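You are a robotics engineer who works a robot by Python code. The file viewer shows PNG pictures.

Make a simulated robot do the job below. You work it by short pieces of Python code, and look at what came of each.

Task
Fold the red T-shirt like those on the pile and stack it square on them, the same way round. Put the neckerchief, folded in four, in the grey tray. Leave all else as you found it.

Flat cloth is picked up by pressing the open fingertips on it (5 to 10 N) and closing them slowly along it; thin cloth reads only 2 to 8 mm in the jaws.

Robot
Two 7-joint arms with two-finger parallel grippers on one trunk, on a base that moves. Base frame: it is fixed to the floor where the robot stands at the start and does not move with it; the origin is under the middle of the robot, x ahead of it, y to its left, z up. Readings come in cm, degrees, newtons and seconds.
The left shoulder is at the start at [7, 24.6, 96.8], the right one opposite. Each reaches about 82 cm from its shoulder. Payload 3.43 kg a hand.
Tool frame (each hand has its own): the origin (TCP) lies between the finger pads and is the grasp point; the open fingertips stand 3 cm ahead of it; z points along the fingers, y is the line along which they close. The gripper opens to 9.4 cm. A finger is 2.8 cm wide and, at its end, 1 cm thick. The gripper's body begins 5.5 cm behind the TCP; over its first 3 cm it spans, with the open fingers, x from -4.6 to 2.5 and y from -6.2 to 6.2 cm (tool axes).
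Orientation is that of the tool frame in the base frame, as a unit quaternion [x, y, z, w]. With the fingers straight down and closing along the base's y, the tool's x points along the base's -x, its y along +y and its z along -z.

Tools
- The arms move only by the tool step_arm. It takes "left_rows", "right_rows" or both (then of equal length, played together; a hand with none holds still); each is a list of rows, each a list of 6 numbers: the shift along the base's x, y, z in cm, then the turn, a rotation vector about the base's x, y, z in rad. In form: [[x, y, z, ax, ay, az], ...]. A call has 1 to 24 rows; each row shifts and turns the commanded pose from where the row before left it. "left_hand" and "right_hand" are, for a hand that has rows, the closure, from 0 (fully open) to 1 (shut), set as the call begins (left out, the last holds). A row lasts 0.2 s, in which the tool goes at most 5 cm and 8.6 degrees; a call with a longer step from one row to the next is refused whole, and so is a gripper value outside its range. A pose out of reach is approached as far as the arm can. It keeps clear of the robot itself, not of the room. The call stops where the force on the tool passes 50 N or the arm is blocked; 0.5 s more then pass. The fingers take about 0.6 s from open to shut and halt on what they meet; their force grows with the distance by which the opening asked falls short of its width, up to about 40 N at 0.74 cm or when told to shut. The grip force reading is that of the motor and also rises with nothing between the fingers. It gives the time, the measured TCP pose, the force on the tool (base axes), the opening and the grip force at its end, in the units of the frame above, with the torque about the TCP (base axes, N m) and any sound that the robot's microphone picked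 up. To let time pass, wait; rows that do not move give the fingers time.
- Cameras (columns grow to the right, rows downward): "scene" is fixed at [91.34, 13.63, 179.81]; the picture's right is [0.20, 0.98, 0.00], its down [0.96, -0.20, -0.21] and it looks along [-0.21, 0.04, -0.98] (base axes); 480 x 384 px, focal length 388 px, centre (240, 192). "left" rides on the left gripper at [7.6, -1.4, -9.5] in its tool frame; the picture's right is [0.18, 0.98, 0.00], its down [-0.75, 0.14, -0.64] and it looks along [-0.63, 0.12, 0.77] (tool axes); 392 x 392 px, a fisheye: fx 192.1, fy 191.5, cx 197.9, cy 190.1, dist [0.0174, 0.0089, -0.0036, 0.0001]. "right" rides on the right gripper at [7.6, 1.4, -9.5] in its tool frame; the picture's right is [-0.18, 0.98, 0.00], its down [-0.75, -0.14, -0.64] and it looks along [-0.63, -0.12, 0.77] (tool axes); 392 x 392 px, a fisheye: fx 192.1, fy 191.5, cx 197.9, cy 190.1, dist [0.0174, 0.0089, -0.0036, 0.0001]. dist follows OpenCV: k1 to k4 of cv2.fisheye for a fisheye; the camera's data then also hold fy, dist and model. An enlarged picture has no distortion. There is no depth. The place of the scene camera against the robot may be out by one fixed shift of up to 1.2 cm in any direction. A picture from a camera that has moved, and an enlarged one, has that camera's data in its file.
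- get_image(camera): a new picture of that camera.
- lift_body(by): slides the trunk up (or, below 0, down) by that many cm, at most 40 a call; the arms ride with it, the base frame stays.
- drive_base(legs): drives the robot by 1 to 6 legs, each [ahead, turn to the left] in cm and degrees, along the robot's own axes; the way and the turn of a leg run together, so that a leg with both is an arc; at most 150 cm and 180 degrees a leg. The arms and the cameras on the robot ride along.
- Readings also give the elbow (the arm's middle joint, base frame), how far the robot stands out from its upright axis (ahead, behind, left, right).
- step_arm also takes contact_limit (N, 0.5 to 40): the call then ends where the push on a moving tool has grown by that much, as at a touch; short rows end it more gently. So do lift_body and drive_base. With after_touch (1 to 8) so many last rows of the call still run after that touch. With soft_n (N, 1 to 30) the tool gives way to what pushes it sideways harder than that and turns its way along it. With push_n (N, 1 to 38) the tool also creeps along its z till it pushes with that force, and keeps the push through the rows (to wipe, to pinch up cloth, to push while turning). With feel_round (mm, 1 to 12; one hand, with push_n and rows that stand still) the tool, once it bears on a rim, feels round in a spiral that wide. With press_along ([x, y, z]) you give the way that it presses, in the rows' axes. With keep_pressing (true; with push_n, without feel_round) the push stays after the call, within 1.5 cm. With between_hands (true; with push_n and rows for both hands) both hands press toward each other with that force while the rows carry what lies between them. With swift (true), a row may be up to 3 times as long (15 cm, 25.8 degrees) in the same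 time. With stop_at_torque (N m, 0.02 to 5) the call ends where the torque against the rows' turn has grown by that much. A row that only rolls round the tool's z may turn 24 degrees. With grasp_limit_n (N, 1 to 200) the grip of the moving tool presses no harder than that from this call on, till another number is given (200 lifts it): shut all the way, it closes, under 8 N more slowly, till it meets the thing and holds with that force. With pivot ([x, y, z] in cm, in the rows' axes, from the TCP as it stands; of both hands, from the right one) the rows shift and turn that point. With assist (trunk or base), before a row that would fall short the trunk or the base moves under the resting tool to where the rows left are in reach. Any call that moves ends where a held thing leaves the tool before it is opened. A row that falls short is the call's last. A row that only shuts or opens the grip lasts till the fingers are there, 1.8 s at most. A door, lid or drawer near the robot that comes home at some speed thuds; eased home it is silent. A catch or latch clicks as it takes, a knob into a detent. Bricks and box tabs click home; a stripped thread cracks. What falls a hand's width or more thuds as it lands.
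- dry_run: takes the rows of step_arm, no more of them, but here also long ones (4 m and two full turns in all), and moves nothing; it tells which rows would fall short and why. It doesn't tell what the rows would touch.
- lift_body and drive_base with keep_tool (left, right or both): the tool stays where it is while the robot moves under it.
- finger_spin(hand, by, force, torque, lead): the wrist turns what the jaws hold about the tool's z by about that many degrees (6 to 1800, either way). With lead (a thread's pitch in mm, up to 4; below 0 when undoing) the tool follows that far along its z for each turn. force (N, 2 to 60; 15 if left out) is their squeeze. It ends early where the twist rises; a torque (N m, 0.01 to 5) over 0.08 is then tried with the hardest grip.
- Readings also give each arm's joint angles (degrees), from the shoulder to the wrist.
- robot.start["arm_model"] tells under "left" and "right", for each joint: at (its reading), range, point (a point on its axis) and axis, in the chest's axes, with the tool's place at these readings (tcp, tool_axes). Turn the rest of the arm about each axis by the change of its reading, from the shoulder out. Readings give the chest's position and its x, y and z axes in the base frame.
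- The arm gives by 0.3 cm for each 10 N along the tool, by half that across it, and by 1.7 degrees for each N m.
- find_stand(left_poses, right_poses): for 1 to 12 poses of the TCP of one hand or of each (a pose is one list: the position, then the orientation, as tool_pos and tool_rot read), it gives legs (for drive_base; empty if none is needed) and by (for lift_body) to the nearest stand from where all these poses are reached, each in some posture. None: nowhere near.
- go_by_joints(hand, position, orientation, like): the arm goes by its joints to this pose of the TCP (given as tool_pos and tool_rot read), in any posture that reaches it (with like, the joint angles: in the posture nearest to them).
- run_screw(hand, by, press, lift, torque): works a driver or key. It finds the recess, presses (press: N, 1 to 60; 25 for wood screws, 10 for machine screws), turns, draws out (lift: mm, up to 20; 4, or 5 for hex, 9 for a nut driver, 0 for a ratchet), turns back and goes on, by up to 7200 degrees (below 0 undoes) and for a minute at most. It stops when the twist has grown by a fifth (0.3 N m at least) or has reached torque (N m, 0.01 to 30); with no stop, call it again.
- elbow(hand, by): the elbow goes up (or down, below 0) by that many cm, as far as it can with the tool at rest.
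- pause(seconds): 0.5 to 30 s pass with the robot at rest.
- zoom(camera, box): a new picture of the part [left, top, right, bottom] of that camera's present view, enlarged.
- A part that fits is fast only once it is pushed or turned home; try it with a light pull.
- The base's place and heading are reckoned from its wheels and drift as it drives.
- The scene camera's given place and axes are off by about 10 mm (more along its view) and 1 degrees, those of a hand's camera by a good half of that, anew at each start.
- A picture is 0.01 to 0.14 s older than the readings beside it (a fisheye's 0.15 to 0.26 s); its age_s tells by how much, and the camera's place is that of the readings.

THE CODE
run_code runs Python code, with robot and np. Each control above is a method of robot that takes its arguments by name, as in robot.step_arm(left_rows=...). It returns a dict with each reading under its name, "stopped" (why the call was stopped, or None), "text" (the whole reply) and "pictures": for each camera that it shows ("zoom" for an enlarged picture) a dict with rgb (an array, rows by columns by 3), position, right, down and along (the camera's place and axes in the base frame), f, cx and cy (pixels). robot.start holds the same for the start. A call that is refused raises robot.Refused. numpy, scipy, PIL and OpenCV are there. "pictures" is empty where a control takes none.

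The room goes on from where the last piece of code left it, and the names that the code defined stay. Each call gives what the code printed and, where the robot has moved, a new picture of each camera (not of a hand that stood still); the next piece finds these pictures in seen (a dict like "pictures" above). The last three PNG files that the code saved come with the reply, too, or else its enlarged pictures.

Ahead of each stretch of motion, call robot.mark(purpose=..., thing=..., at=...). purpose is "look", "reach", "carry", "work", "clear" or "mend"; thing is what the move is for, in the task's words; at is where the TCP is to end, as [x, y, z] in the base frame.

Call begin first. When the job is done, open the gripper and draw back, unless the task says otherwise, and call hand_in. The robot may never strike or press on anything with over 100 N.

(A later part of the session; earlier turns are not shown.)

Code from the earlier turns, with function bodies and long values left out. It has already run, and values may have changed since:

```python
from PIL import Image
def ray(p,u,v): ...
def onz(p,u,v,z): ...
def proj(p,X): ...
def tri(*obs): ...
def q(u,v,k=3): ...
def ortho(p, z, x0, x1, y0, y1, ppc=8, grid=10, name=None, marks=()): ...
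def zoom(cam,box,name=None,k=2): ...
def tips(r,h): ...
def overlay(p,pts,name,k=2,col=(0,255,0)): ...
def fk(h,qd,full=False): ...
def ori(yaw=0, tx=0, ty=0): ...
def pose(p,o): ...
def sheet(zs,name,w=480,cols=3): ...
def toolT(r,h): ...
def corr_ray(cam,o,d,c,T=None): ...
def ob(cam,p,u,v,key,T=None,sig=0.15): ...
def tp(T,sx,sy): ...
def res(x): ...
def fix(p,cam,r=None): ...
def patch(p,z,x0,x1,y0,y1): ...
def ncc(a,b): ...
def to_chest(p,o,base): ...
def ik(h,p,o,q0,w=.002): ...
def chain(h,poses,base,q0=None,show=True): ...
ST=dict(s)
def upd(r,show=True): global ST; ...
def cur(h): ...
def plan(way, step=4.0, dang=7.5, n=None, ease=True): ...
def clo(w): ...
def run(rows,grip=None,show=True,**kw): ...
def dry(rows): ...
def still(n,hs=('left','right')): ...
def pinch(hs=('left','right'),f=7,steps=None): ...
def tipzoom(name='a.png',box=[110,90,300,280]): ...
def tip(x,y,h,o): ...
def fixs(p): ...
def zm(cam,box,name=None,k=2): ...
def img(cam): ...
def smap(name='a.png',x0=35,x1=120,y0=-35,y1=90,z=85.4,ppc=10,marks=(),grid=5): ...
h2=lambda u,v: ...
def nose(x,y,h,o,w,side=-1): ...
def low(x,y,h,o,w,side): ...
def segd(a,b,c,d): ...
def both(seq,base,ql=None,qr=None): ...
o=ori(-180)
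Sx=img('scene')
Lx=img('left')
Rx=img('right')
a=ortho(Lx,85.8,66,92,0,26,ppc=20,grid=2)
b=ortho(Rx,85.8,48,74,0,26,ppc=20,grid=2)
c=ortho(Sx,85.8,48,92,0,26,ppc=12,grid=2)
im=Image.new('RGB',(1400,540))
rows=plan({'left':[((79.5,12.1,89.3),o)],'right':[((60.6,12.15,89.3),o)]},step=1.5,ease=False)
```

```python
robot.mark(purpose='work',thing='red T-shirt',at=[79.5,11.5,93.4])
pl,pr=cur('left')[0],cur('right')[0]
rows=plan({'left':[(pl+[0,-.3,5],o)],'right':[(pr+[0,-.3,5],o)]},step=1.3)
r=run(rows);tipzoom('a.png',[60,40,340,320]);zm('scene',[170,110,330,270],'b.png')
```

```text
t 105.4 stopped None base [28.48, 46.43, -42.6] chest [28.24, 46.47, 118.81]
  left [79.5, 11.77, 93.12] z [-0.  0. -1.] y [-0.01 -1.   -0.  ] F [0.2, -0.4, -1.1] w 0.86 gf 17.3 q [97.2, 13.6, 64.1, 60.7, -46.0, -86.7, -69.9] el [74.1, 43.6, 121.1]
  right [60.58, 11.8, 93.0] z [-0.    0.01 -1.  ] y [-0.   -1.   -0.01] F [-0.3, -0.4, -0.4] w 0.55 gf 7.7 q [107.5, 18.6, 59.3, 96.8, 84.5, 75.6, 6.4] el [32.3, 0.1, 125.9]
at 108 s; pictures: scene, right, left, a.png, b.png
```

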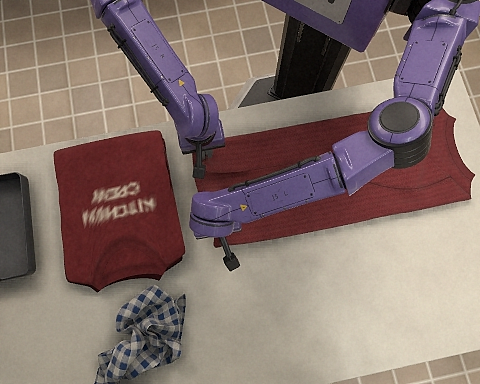

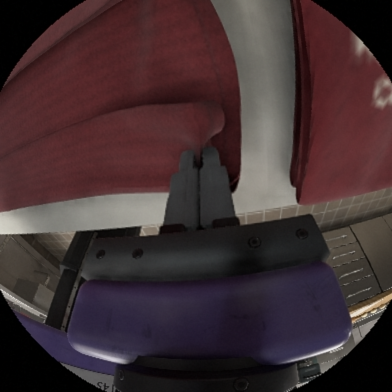

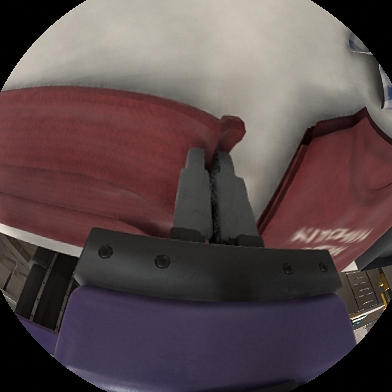

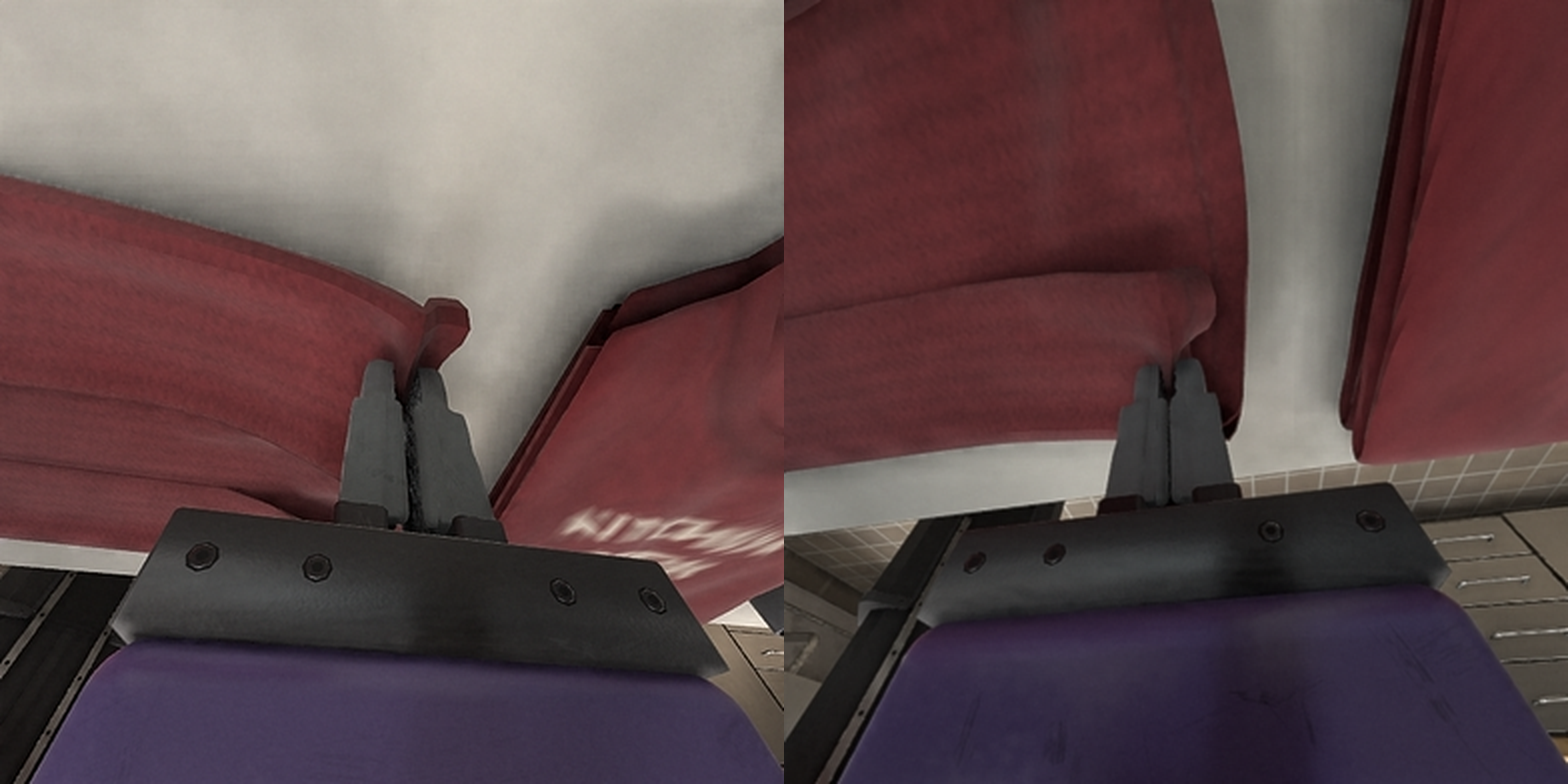

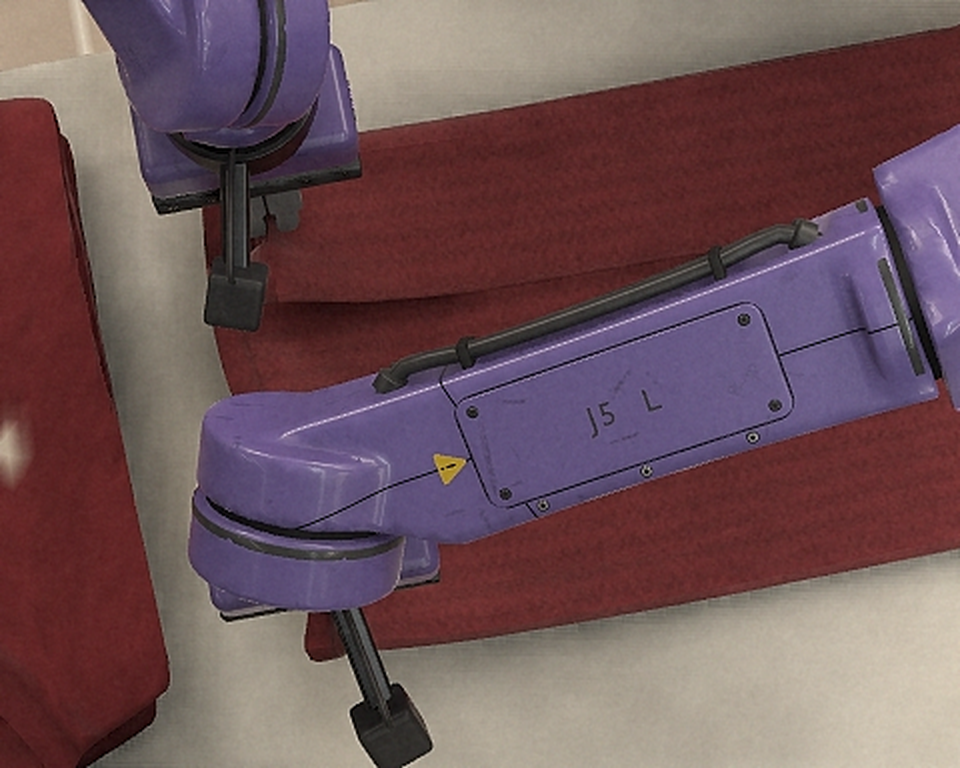

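```python
robot.mark(purpose='mend',thing='red T-shirt',at=[60.3,11.2,89.8])
rows=plan({'left':[((79.5,10.9,88.7),o)],'right':[((60.4,11.0,89.8),o)]},step=1.3)
r=run(rows,show=False)
r=run(still(3,['right']),grip=dict(right=5.8))
Rx=img('right');ortho(Rx,85.5,52,72,2,22,ppc=35,grid=2,name='b.png');zm('right',[110,70,290,250],'a.png');Sx=smap('c.png',x0=42,x1=100,y0=0,y1=85,ppc=12)
```

```text
t 111.0 stopped None base [28.48, 46.43, -42.6] chest [28.24, 46.48, 118.86]
  left [79.49, 10.91, 88.69] z [ 0.01  0.   -1.  ] y [-0.01 -1.   -0.  ] F [-0.3, 0.1, 0.5] w 0.86 gf 17.1 q [91.2, 10.2, 64.4, 54.5, -49.9, -83.4, -72.5] el [73.1, 42.2, 118.2]
  right [60.38, 11.02, 89.74] z [ 0.  0. -1.] y [ 0.01 -1.    0.  ] F [0.1, -0.4, 0.3] w 5.81 gf 0.0 q [104.1, 18.2, 57.3, 95.4, 82.3, 72.1, 7.2] el [32.7, -0.1, 124.2]
at 111 s; pictures: scene, right, left, b.png, a.png, c.png
```

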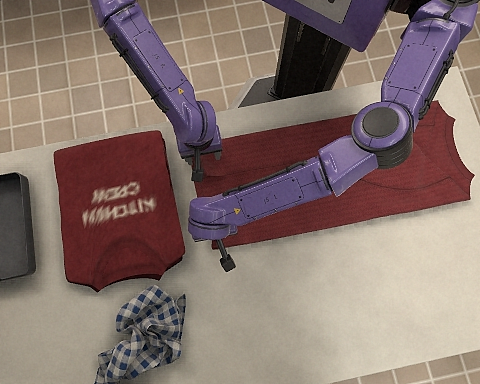

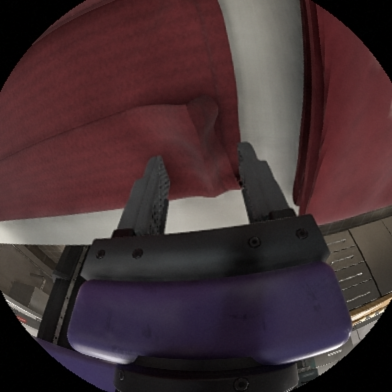

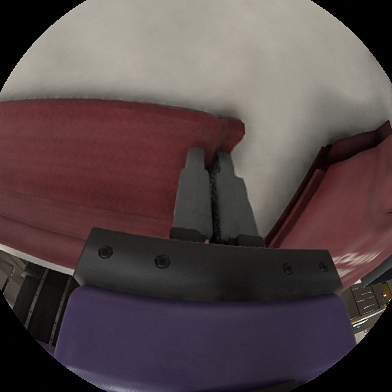

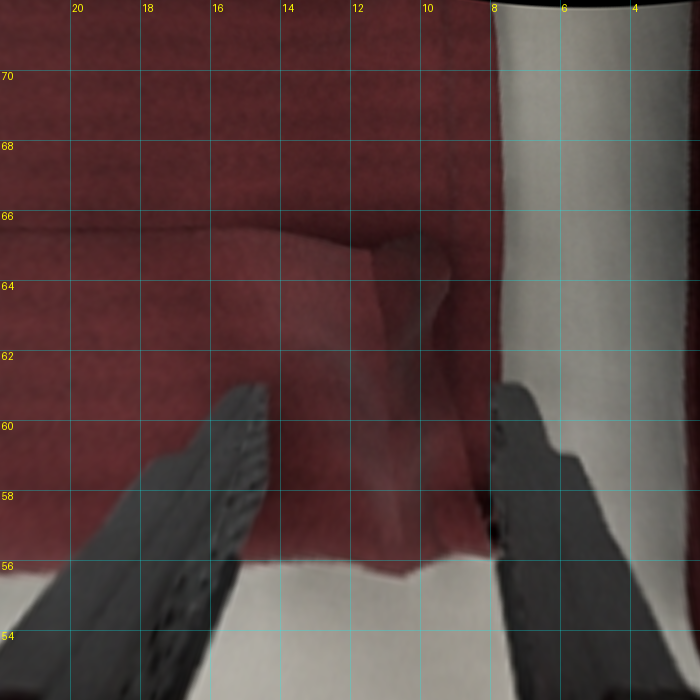

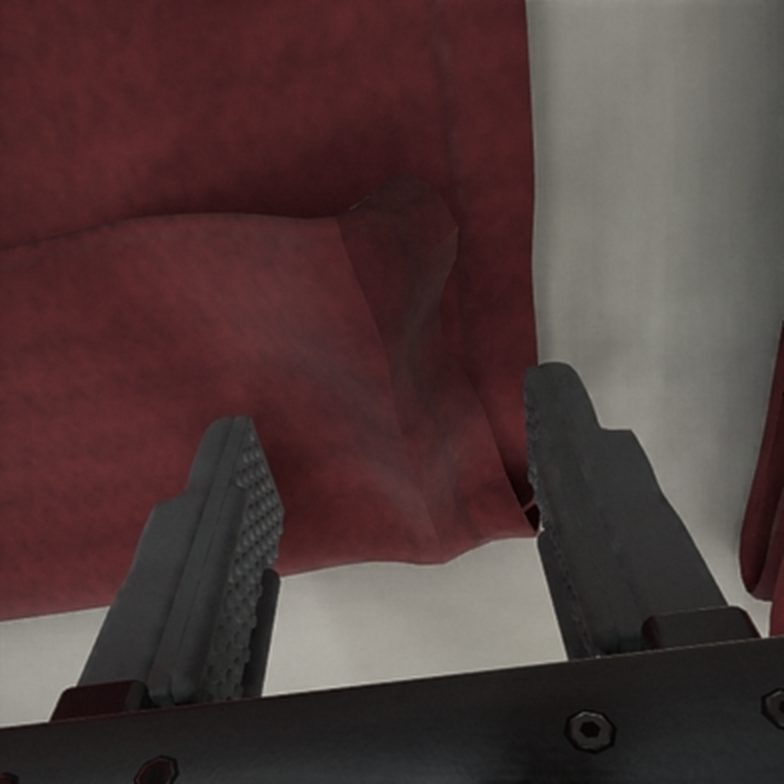

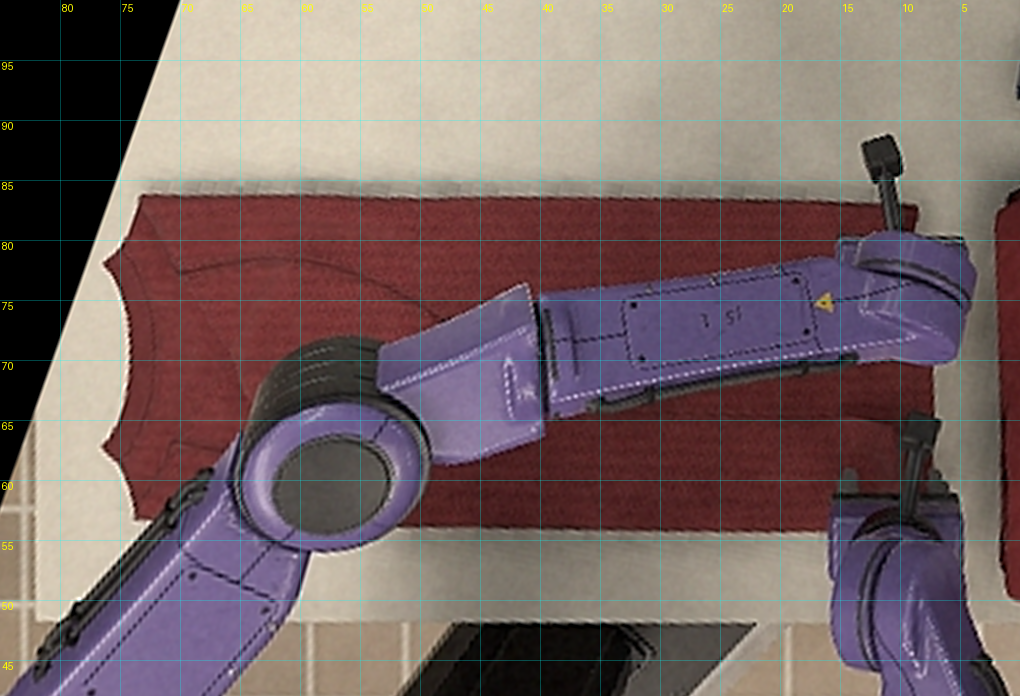

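```python
robot.mark(purpose='mend',thing='red T-shirt',at=[60.5,13.3,88.3])
rows=plan({'right':[((60.6,11.45,89.5),o),((60.6,11.45,88.6),o)]},step=.5,ease=False)
r=run(rows,grip=dict(right=5.2),show=False)
r=run(still(4,['right']),push_n=10)
def pinch_to(hs,dirs,f=10,wend=1.6,dw=.9):
    # close step by step; each TCP follows by half the closing along dirs[h], so one finger stays put
    w0={h:ST[h+'_grip_width'] for h in hs};n=int(np.ceil((max(w0.values())-wend)/dw))
    for i in range(1,n+1):
        rows={h:np.array([[*(np.array(dirs[h])*(w0[h]-wend)/n/2),0,0,0]]) for h in hs}
        r=run(rows,grip={h:w0[h]+(wend-w0[h])*i/n for h in hs},push_n=f,show=False)
        print(r['time_s'],[(r[h+'_grip_width'],r[h+'_contact_force'],r[h+'_tool_pos']) for h in hs])
    return run(still(3,hs),grip={h:0 for h in hs},push_n=f)
r=pinch_to(['right'],dict(right=(0,1,0)))
zm('right',[110,70,290,250],'a.png')
```

```text
t 113.7 stopped None base [28.48, 46.43, -42.6] chest [28.16, 46.53, 118.88]
  left [79.43, 10.94, 88.72] z [ 0.01 -0.   -1.  ] y [-0.01 -1.   -0.  ] F [0.4, 0.0, 0.6] w 0.86 gf 17.3 q [91.2, 10.2, 64.4, 54.5, -49.9, -83.3, -72.5] el [73.1, 42.1, 118.2]
  right [60.59, 11.47, 88.27] z [ 0.  0. -1.] y [-0. -1. -0.] F [-1.0, -1.9, 9.7] w 5.23 gf 0.0 q [102.1, 17.0, 57.0, 94.0, 81.6, 70.8, 8.6] el [33.3, 0.1, 123.3]
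114.6 [(4.49, [0.1, -3.1, 9.7], [60.6, 11.76, 88.27])]
115.9 [(3.78, [-0.8, -2.8, 9.9], [60.59, 12.08, 88.28])]
117.1 [(3.08, [0.2, -3.2, 10.1], [60.6, 12.49, 88.27])]
118.5 [(2.38, [0.8, -2.9, 10.0], [60.6, 12.87, 88.27])]
119.5 [(1.48, [0.1, -2.8, 10.0], [60.59, 13.16, 88.27])]
t 120.5 stopped None base [28.48, 46.43, -42.6] chest [28.16, 46.52, 118.87]
  left [79.43, 10.93, 88.73] z [ 0.01 -0.   -1.  ] y [-0.01 -1.   -0.  ] F [-0.2, -0.4, 0.3] w 0.86 gf 17.6 q [91.2, 10.2, 64.4, 54.5, -49.9, -83.3, -72.5] el [73.1, 42.2, 118.2]
  right [60.62, 13.25, 88.27] z [ 0.01 -0.   -1.  ] y [-0.01 -1.   -0.  ] F [-0.3, -2.0, 9.8] w 0.7 gf 39.9 q [102.1, 15.6, 57.5, 95.4, 80.7, 70.6, 12.1] el [33.9, 0.6, 123.3]
at 121 s; pictures: scene, right, a.png
```

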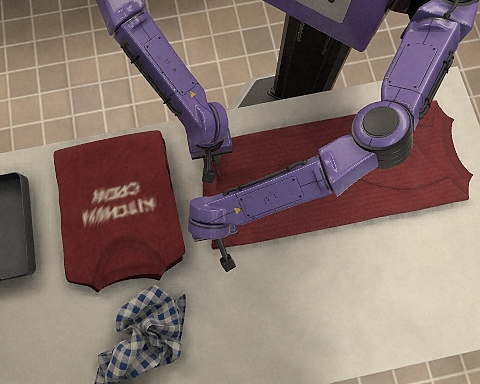

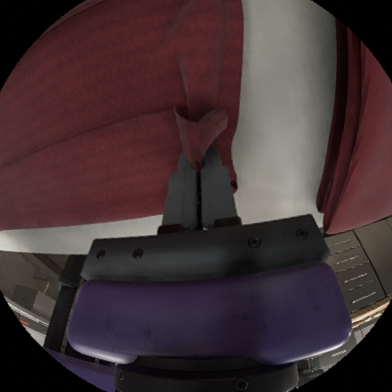

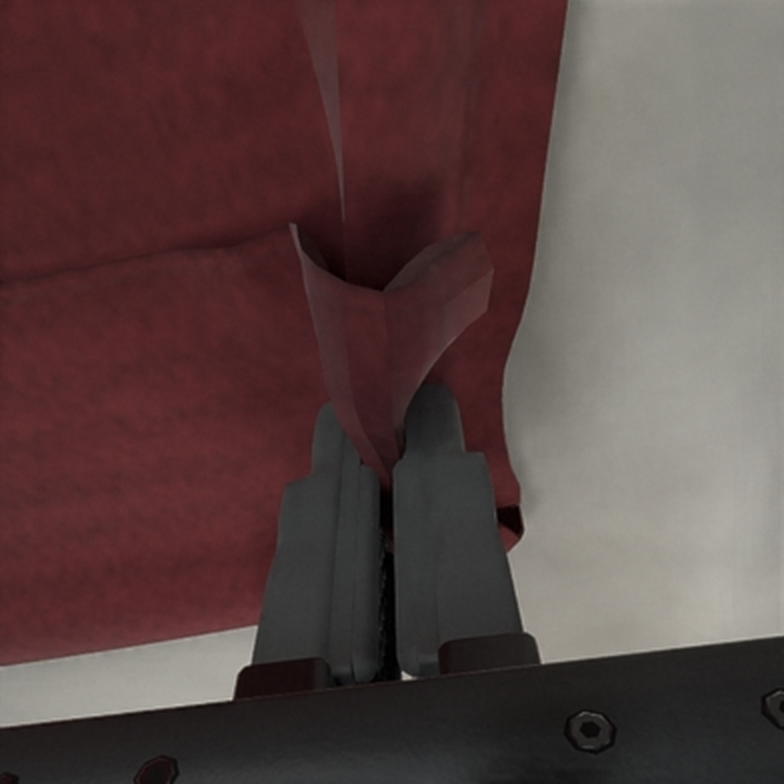

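```python
robot.mark(purpose='work',thing='red T-shirt',at=[79.5,9.5,96])
pl,pr=cur('left')[0],cur('right')[0]
rows=plan({'left':[(pl+[.1,-1.2,7],ori(-180,0,-5))],'right':[(pr+[-.1,-1.2,7.4],ori(-180,0,-5))]},step=1.6)
r=run(rows);tipzoom('a.png',[60,40,340,320])
```

```text
t 124.0 stopped None base [28.48, 46.43, -42.6] chest [28.26, 46.48, 118.86]
  left [79.59, 9.66, 95.69] z [-0.01 -0.08 -1.  ] y [ 0.   -1.    0.08] F [0.0, 0.1, -0.4] w 0.86 gf 17.5 q [98.6, 13.3, 65.9, 59.8, -46.1, -84.1, -70.9] el [73.9, 43.5, 122.0]
  right [60.49, 12.07, 95.23] z [-0.01 -0.09 -1.  ] y [ 0.   -1.    0.09] F [0.2, -0.1, -0.4] w 0.7 gf 40.1 q [111.9, 16.4, 58.8, 98.9, 82.0, 79.0, 9.1] el [32.8, 1.1, 128.1]
at 124 s; pictures: scene, right, left, a.png
```

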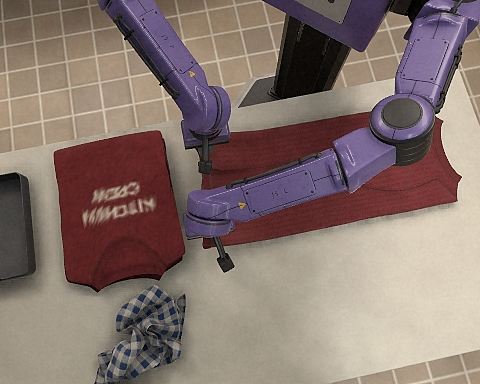

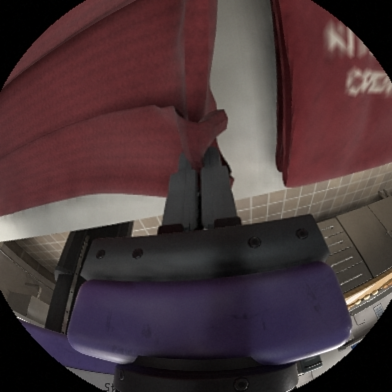

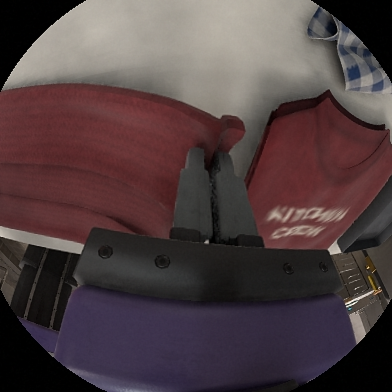

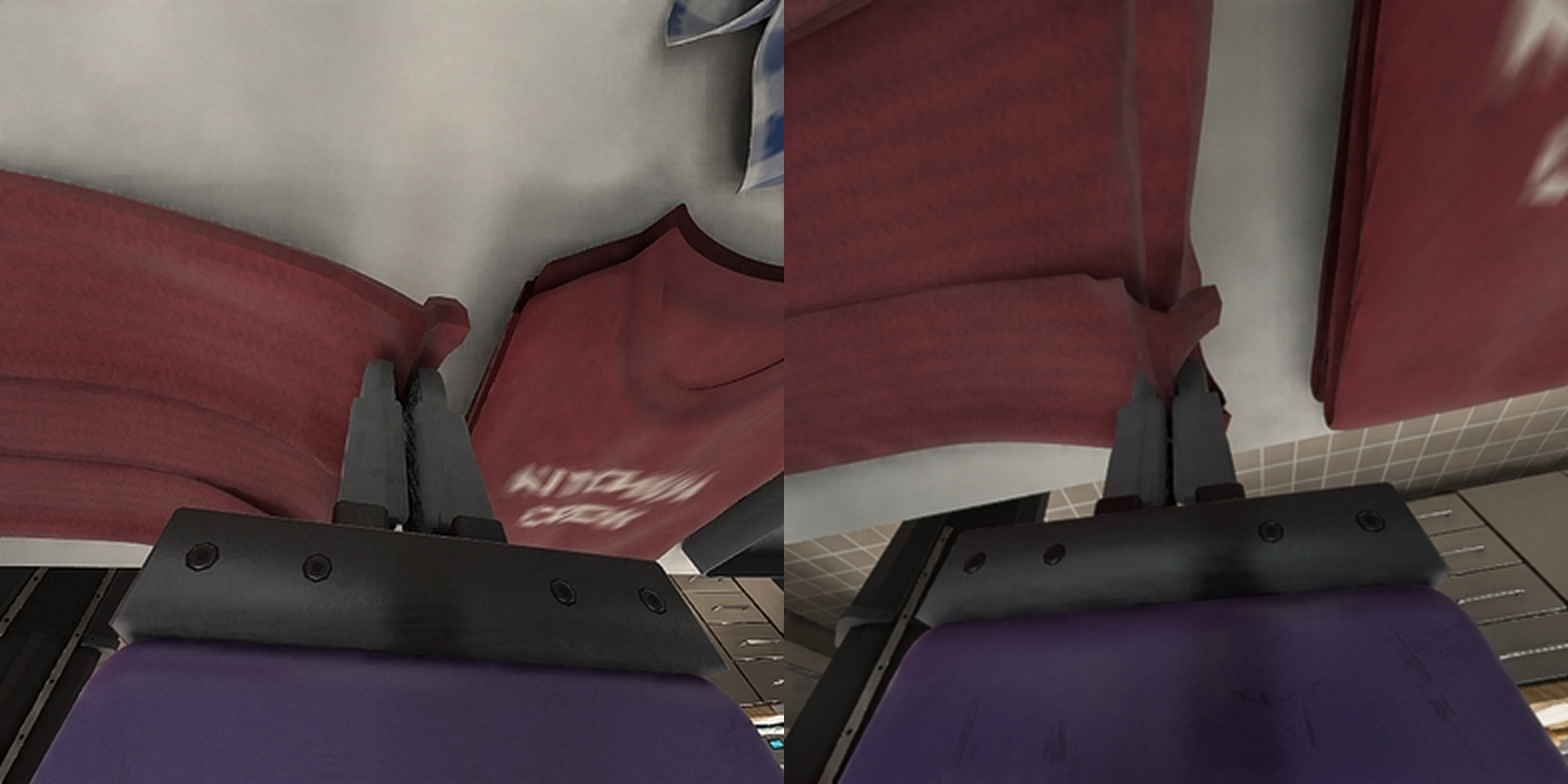

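```python
xl,xr=79.6,60.4
way={'left':[tip(xl,4,15,ori(-180,0,-15)),tip(xl,0,27,ori(-180,0,-25))],'right':[tip(xr,6.2,15,ori(-180,0,-15)),tip(xr,2.2,27,ori(-180,0,-25))]}
rows=plan(way,step=2.2);d=dry(rows)
if 'every row' in d['text']:
    robot.mark(purpose='work',thing='red T-shirt',at=way['left'][-1][0].tolist())
    r=run(rows);Sx=smap('a.png',x0=42,x1=100,y0=-10,y1=85,ppc=12)
```

```text
11 rows: every row is in reach
t 127.1 stopped None base [28.48, 46.43, -42.6] chest [28.26, 46.44, 118.83]
  left [79.63, 1.28, 114.69] z [ 0.   -0.42 -0.91] y [ 0.   -0.91  0.42] F [1.0, -0.6, -1.0] w 0.82 gf 15.8 q [108.3, 6.8, 77.9, 45.0, -41.5, -84.7, -76.0] el [70.9, 41.5, 127.4]
  right [60.4, 3.45, 114.76] z [-0.   -0.42 -0.91] y [ 0.   -0.91  0.42] F [0.9, 0.2, -0.6] w 0.66 gf 39.7 q [137.1, 16.3, 55.7, 93.6, 80.7, 99.1, -11.6] el [28.0, 5.4, 138.6]
at 128 s; pictures: scene, right, left, a.png
```

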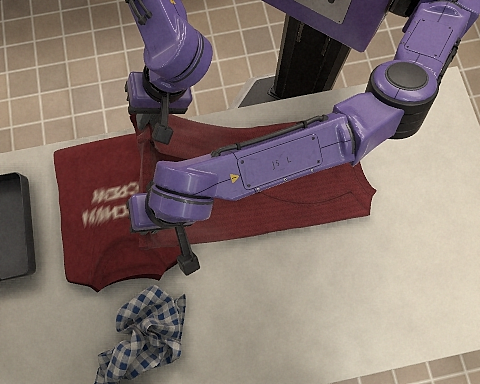

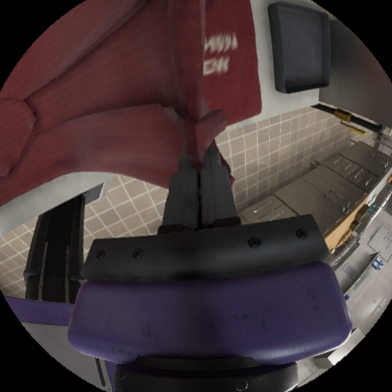

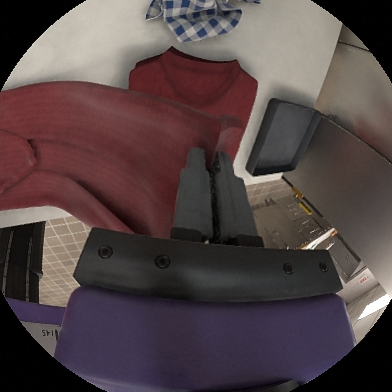

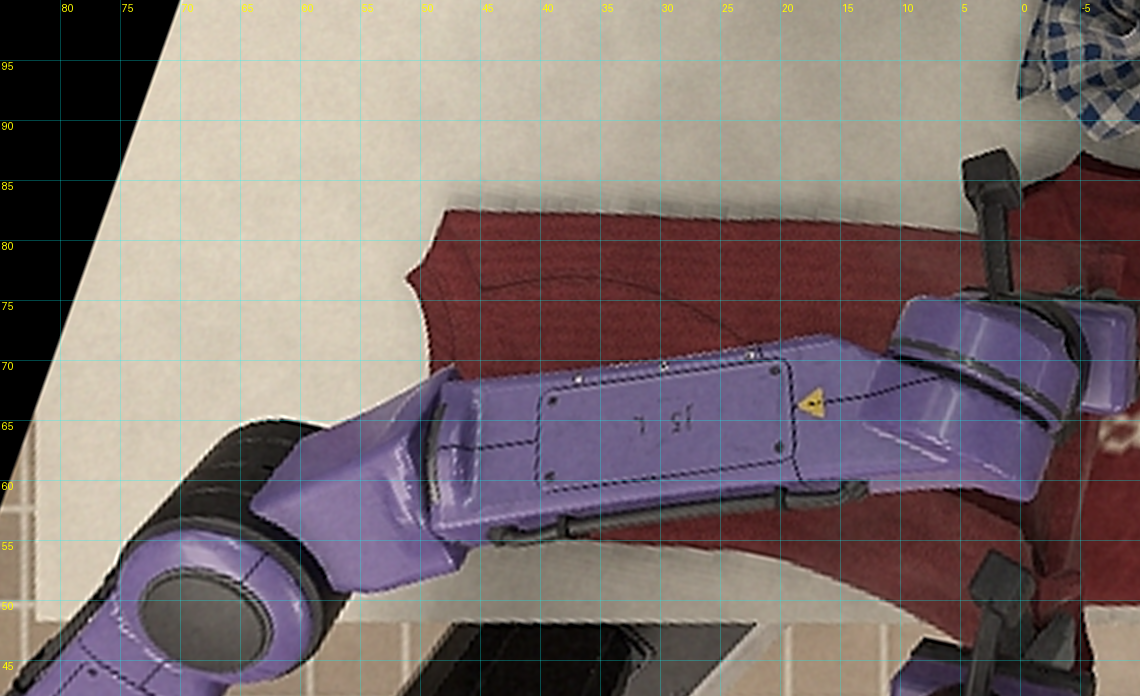

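```python
xl,xr=78.8,59.6
way={'left':[tip(xl,17,27,ori(-180,0,-25))],'right':[tip(xr,18.2,26,ori(-180,0,-25))]}
rows=plan(way,step=2.6);d=dry(rows)
if 'every row' in d['text']:
    robot.mark(purpose='work',thing='red T-shirt',at=way['left'][-1][0].tolist())
    r=run(rows)
    r=upd(robot.drive_base(legs=[[0,28]],keep_tool='both'))
    Sx=smap('a.png',x0=42,x1=100,y0=-10,y1=65,ppc=14)
```

```text
8 rows: every row is in reach
t 134.1 stopped None base [28.48, 46.43, -42.6] chest [28.27, 46.45, 118.83]
  left [78.73, 18.29, 114.62] z [-0.   -0.43 -0.9 ] y [-0.   -0.9   0.43] F [1.0, -0.8, -0.5] w 0.82 gf 15.8 q [118.3, 44.9, 75.2, 96.8, -47.7, -80.7, -64.6] el [77.4, 59.8, 128.8]
  right [59.69, 19.45, 113.67] z [-0.   -0.42 -0.91] y [ 0.   -0.91  0.42] F [0.9, 0.1, -0.2] w 0.66 gf 40.6 q [138.5, 3.9, 67.9, 100.0, 84.9, 104.1, 6.3] el [32.1, 10.6, 139.9]
t 139.3 stopped None base [28.14, 46.42, -14.1] chest [28.23, 46.46, 118.73]
  left [78.88, 18.43, 114.69] z [ 0.   -0.42 -0.91] y [ 0.01 -0.91  0.42] F [0.6, 0.4, -0.2] w 0.82 gf 16.0 q [109.6, -3.4, 83.3, 55.2, -37.6, -84.3, -83.6] el [66.3, 57.4, 128.1]
  right [59.68, 19.55, 113.65] z [ 0.   -0.43 -0.9 ] y [ 0.   -0.9   0.43] F [0.9, 0.6, -0.2] w 0.66 gf 40.3 q [152.0, 34.7, 52.9, 126.3, 82.9, 110.7, 18.9] el [38.3, 3.5, 140.1]
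at 140 s; pictures: scene, right, left, a.png
```

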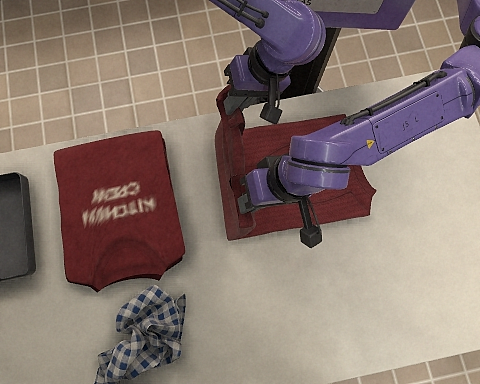

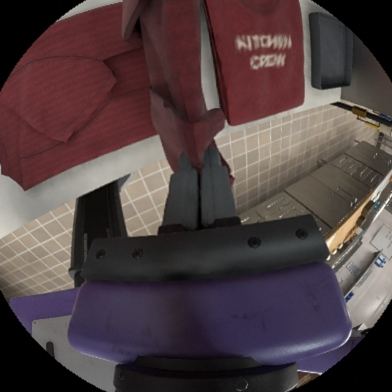

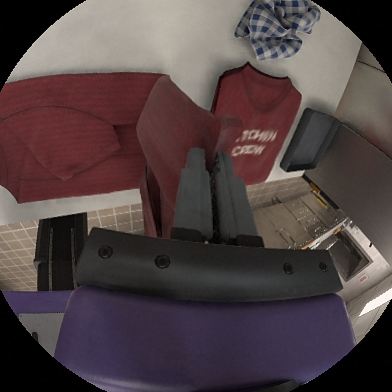

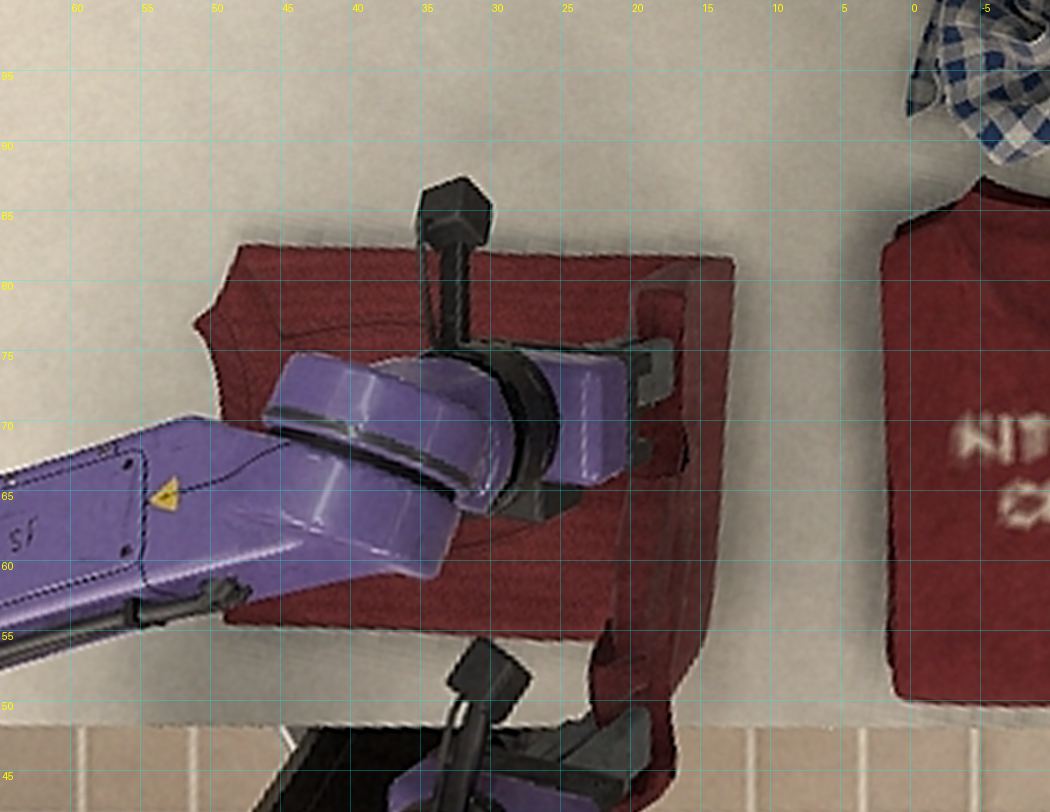

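```python
way={'left':[tip(78.5,28.5,19.5,ori(-180,0,-25)),tip(78.3,37,11,ori(-180,0,-23)),tip(78.3,40.7,3.6,ori(-180,0,-20))],
     'right':[tip(59.4,28.7,18.8,ori(-180,0,-25)),tip(59.4,36.6,10.7,ori(-180,0,-23)),tip(59.5,40.1,3.6,ori(-180,0,-20))]}
rows=plan(way,step=2.4);d=dry(rows)
if 'every row' in d['text']:
    robot.mark(purpose='work',thing='red T-shirt',at=way['left'][-1][0].tolist())
    r=run(rows)
    Sx=smap('a.png',x0=42,x1=100,y0=-10,y1=65,ppc=14,z=86);tipzoom('b.png',[60,40,340,320])
```

```text
16 rows: every row is in reach
t 147.9 stopped None base [28.14, 46.42, -14.2] chest [28.24, 46.48, 118.65]
  left [78.33, 41.73, 91.41] z [-0.   -0.34 -0.94] y [-0.   -0.94  0.34] F [0.2, -0.3, -0.1] w 0.82 gf 15.8 q [96.5, 39.4, 67.3, 103.4, -67.5, -60.3, -89.4] el [68.5, 78.4, 120.2]
  right [59.53, 41.17, 91.44] z [-0.   -0.34 -0.94] y [-0.   -0.94  0.34] F [0.4, -0.2, 0.4] w 0.66 gf 39.8 q [112.1, -6.7, 61.0, 107.7, 78.4, 89.0, 63.6] el [56.4, 20.0, 128.0]
at 148 s; pictures: scene, right, left, a.png, b.png
```

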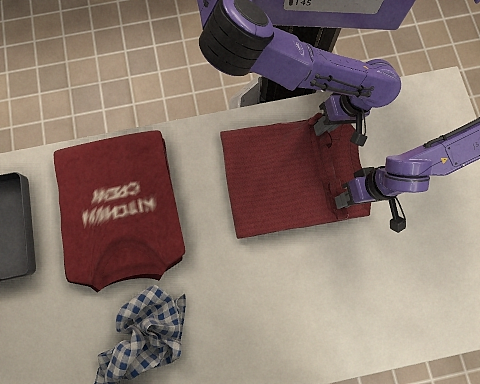

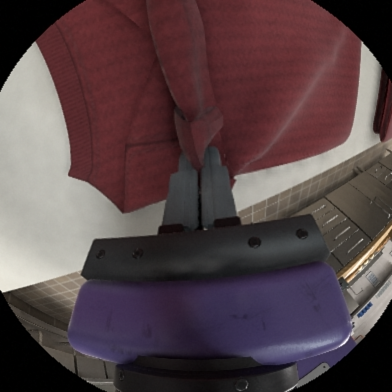

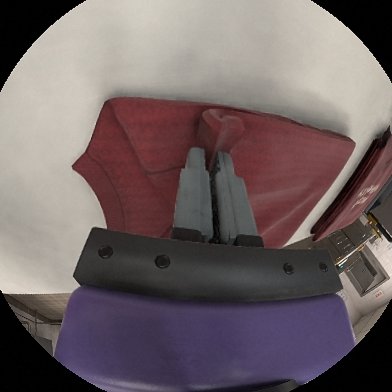

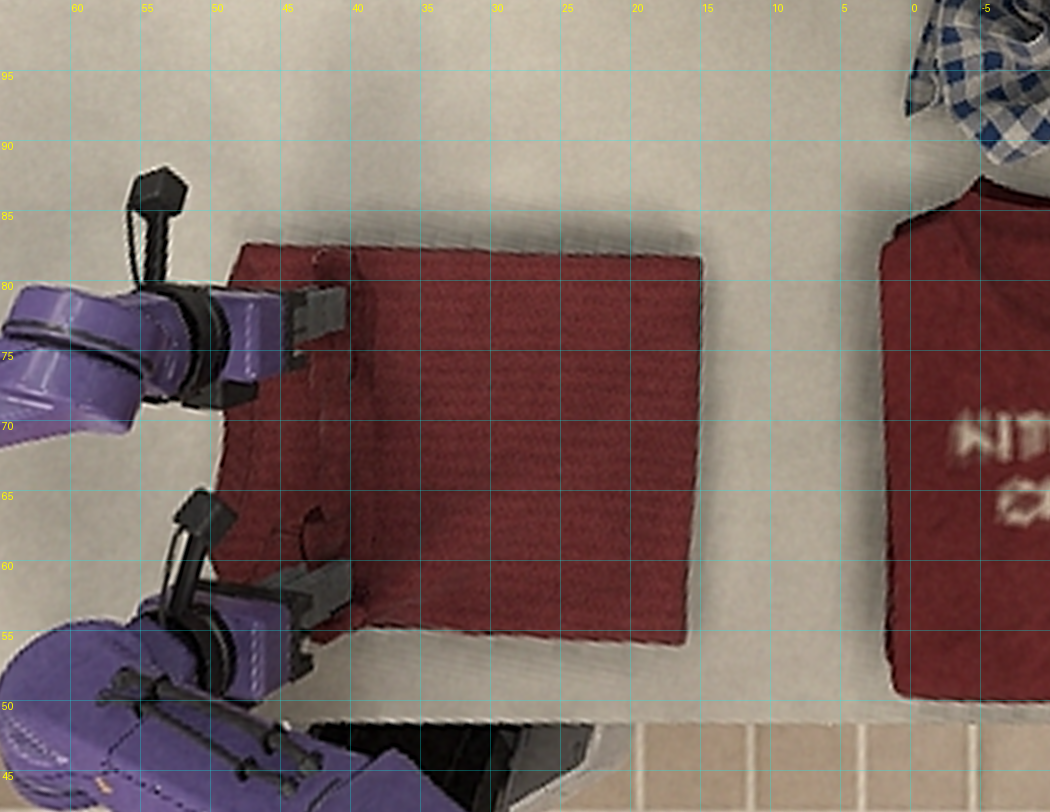

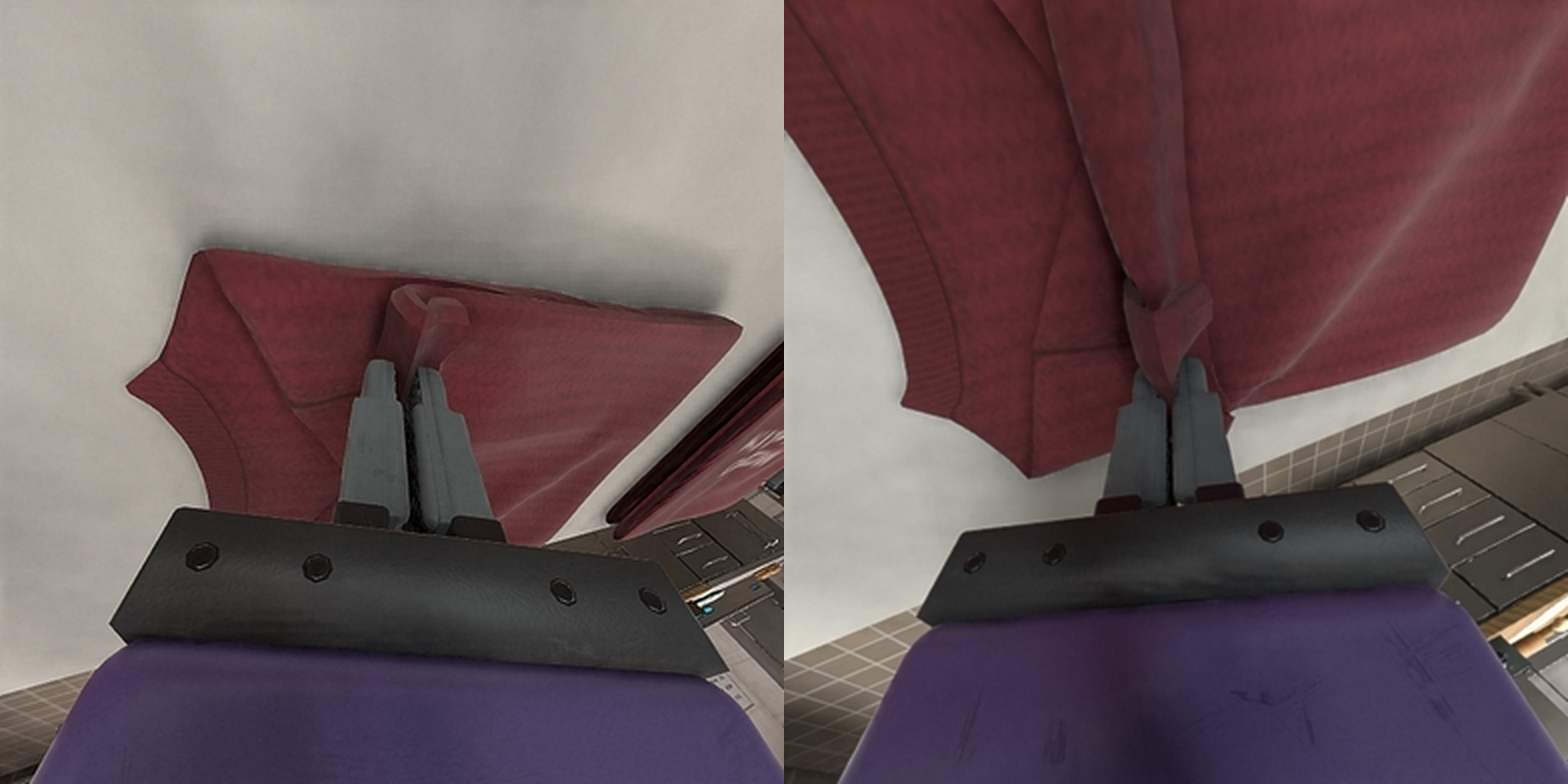

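```python
robot.mark(purpose='work',thing='red T-shirt',at=[78.3,52,92])
r=run(still(2),grip=dict(left=5.5,right=5.5),show=False)
way={'left':[low(78.3,36.2,4.0,ori(-180,0,-3),5.5,1),low(78.3,35.8,3.1,ori(-180,0,10),5.5,1)],
     'right':[low(59.6,35.6,4.0,ori(-180,0,-3),5.5,1),low(59.6,35.2,3.1,ori(-180,0,10),5.5,1)]}
rows=plan(way,step=2,dang=8);d=dry(rows)
r=run(rows);tipzoom('b.png',[90,70,310,290])
```

```text
5 rows: every row is in reach
t 150.9 stopped None base [28.14, 46.42, -14.2] chest [28.25, 46.54, 118.7]
  left [78.28, 39.0, 91.7] z [-0.    0.17 -0.98] y [ 0.   -0.98 -0.17] F [1.0, 0.2, -0.5] w 5.46 gf 0.0 q [103.1, 12.6, 59.9, 84.3, -48.9, -89.1, -74.0] el [69.6, 65.2, 123.8]
  right [59.55, 38.38, 91.75] z [ 0.    0.18 -0.98] y [-0.   -0.98 -0.18] F [0.0, -1.4, 0.3] w 5.54 gf 0.0 q [105.6, 23.5, 62.4, 124.2, 74.7, 63.7, 64.9] el [52.7, 5.4, 124.8]
at 151 s; pictures: scene, right, left, b.png
```

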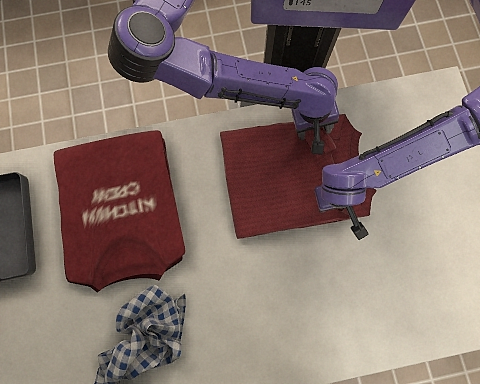

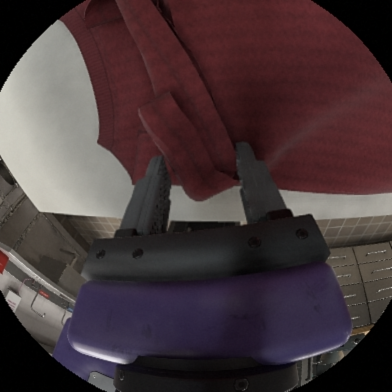

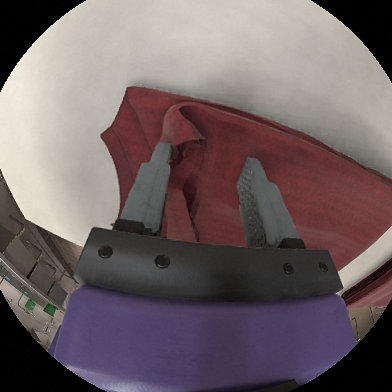

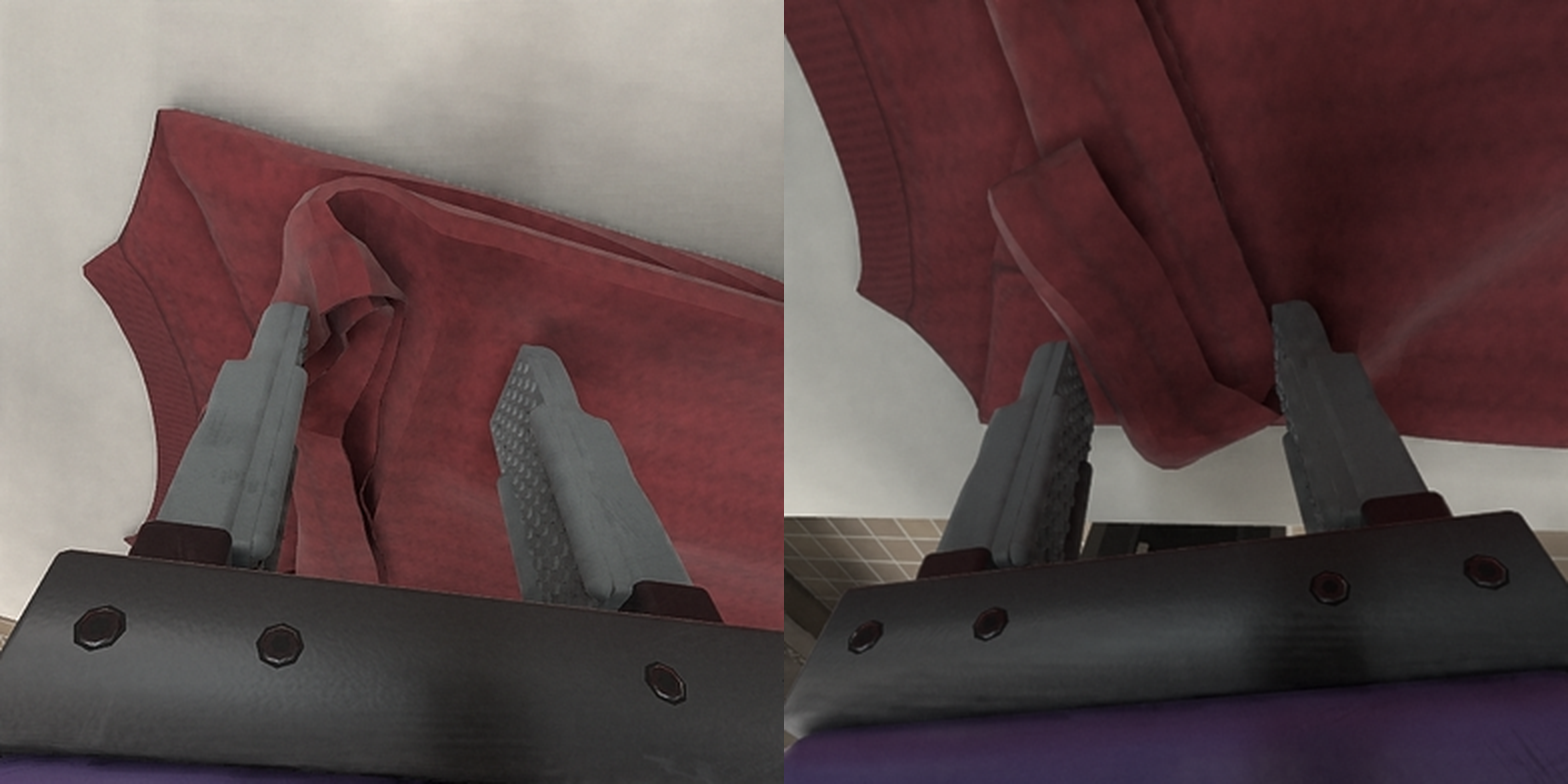

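```python
way={'left':[low(78.3,36.5,2.5,ori(-180,0,12),5.5,1),low(78.4,42,2.25,ori(-180,0,16),5.5,1),low(78.5,48.5,1.9,ori(-180,0,20),5.5,1),low(78.5,50,7,ori(-180,0,15),5.5,1)],
     'right':[low(59.6,34.8,2.4,ori(-180,0,12),5.5,1),low(59.7,41.5,2.25,ori(-180,0,16),5.5,1),low(59.8,49.3,1.9,ori(-180,0,20),5.5,1),low(59.8,50.8,7,ori(-180,0,15),5.5,1)]}
rows=plan(way,step=1.7,dang=8);d=dry(rows)
if 'every row' in d['text']:
    r=run(rows);Sx=smap('a.png',x0=42,x1=100,y0=-10,y1=65,ppc=14,z=86);tipzoom('b.png',[60,40,340,320])
```

```text
14 rows: every row is in reach
t 154.4 stopped None base [28.14, 46.42, -14.2] chest [28.25, 46.53, 118.79]
  left [78.48, 52.86, 95.88] z [ 0.    0.25 -0.97] y [-0.   -0.97 -0.25] F [0.7, -0.1, -1.1] w 5.46 gf 0.1 q [114.8, 34.6, 53.6, 105.0, -50.0, -94.6, -75.8] el [67.6, 76.8, 127.8]
  right [59.83, 53.59, 95.81] z [-0.    0.26 -0.97] y [ 0.01 -0.97 -0.26] F [-1.0, -1.1, 0.3] w 5.54 gf 0.0 q [101.5, 0.0, 75.2, 107.5, 78.2, 67.8, 71.8] el [57.2, 16.6, 123.8]
at 154 s; pictures: scene, right, left, a.png, b.png
```

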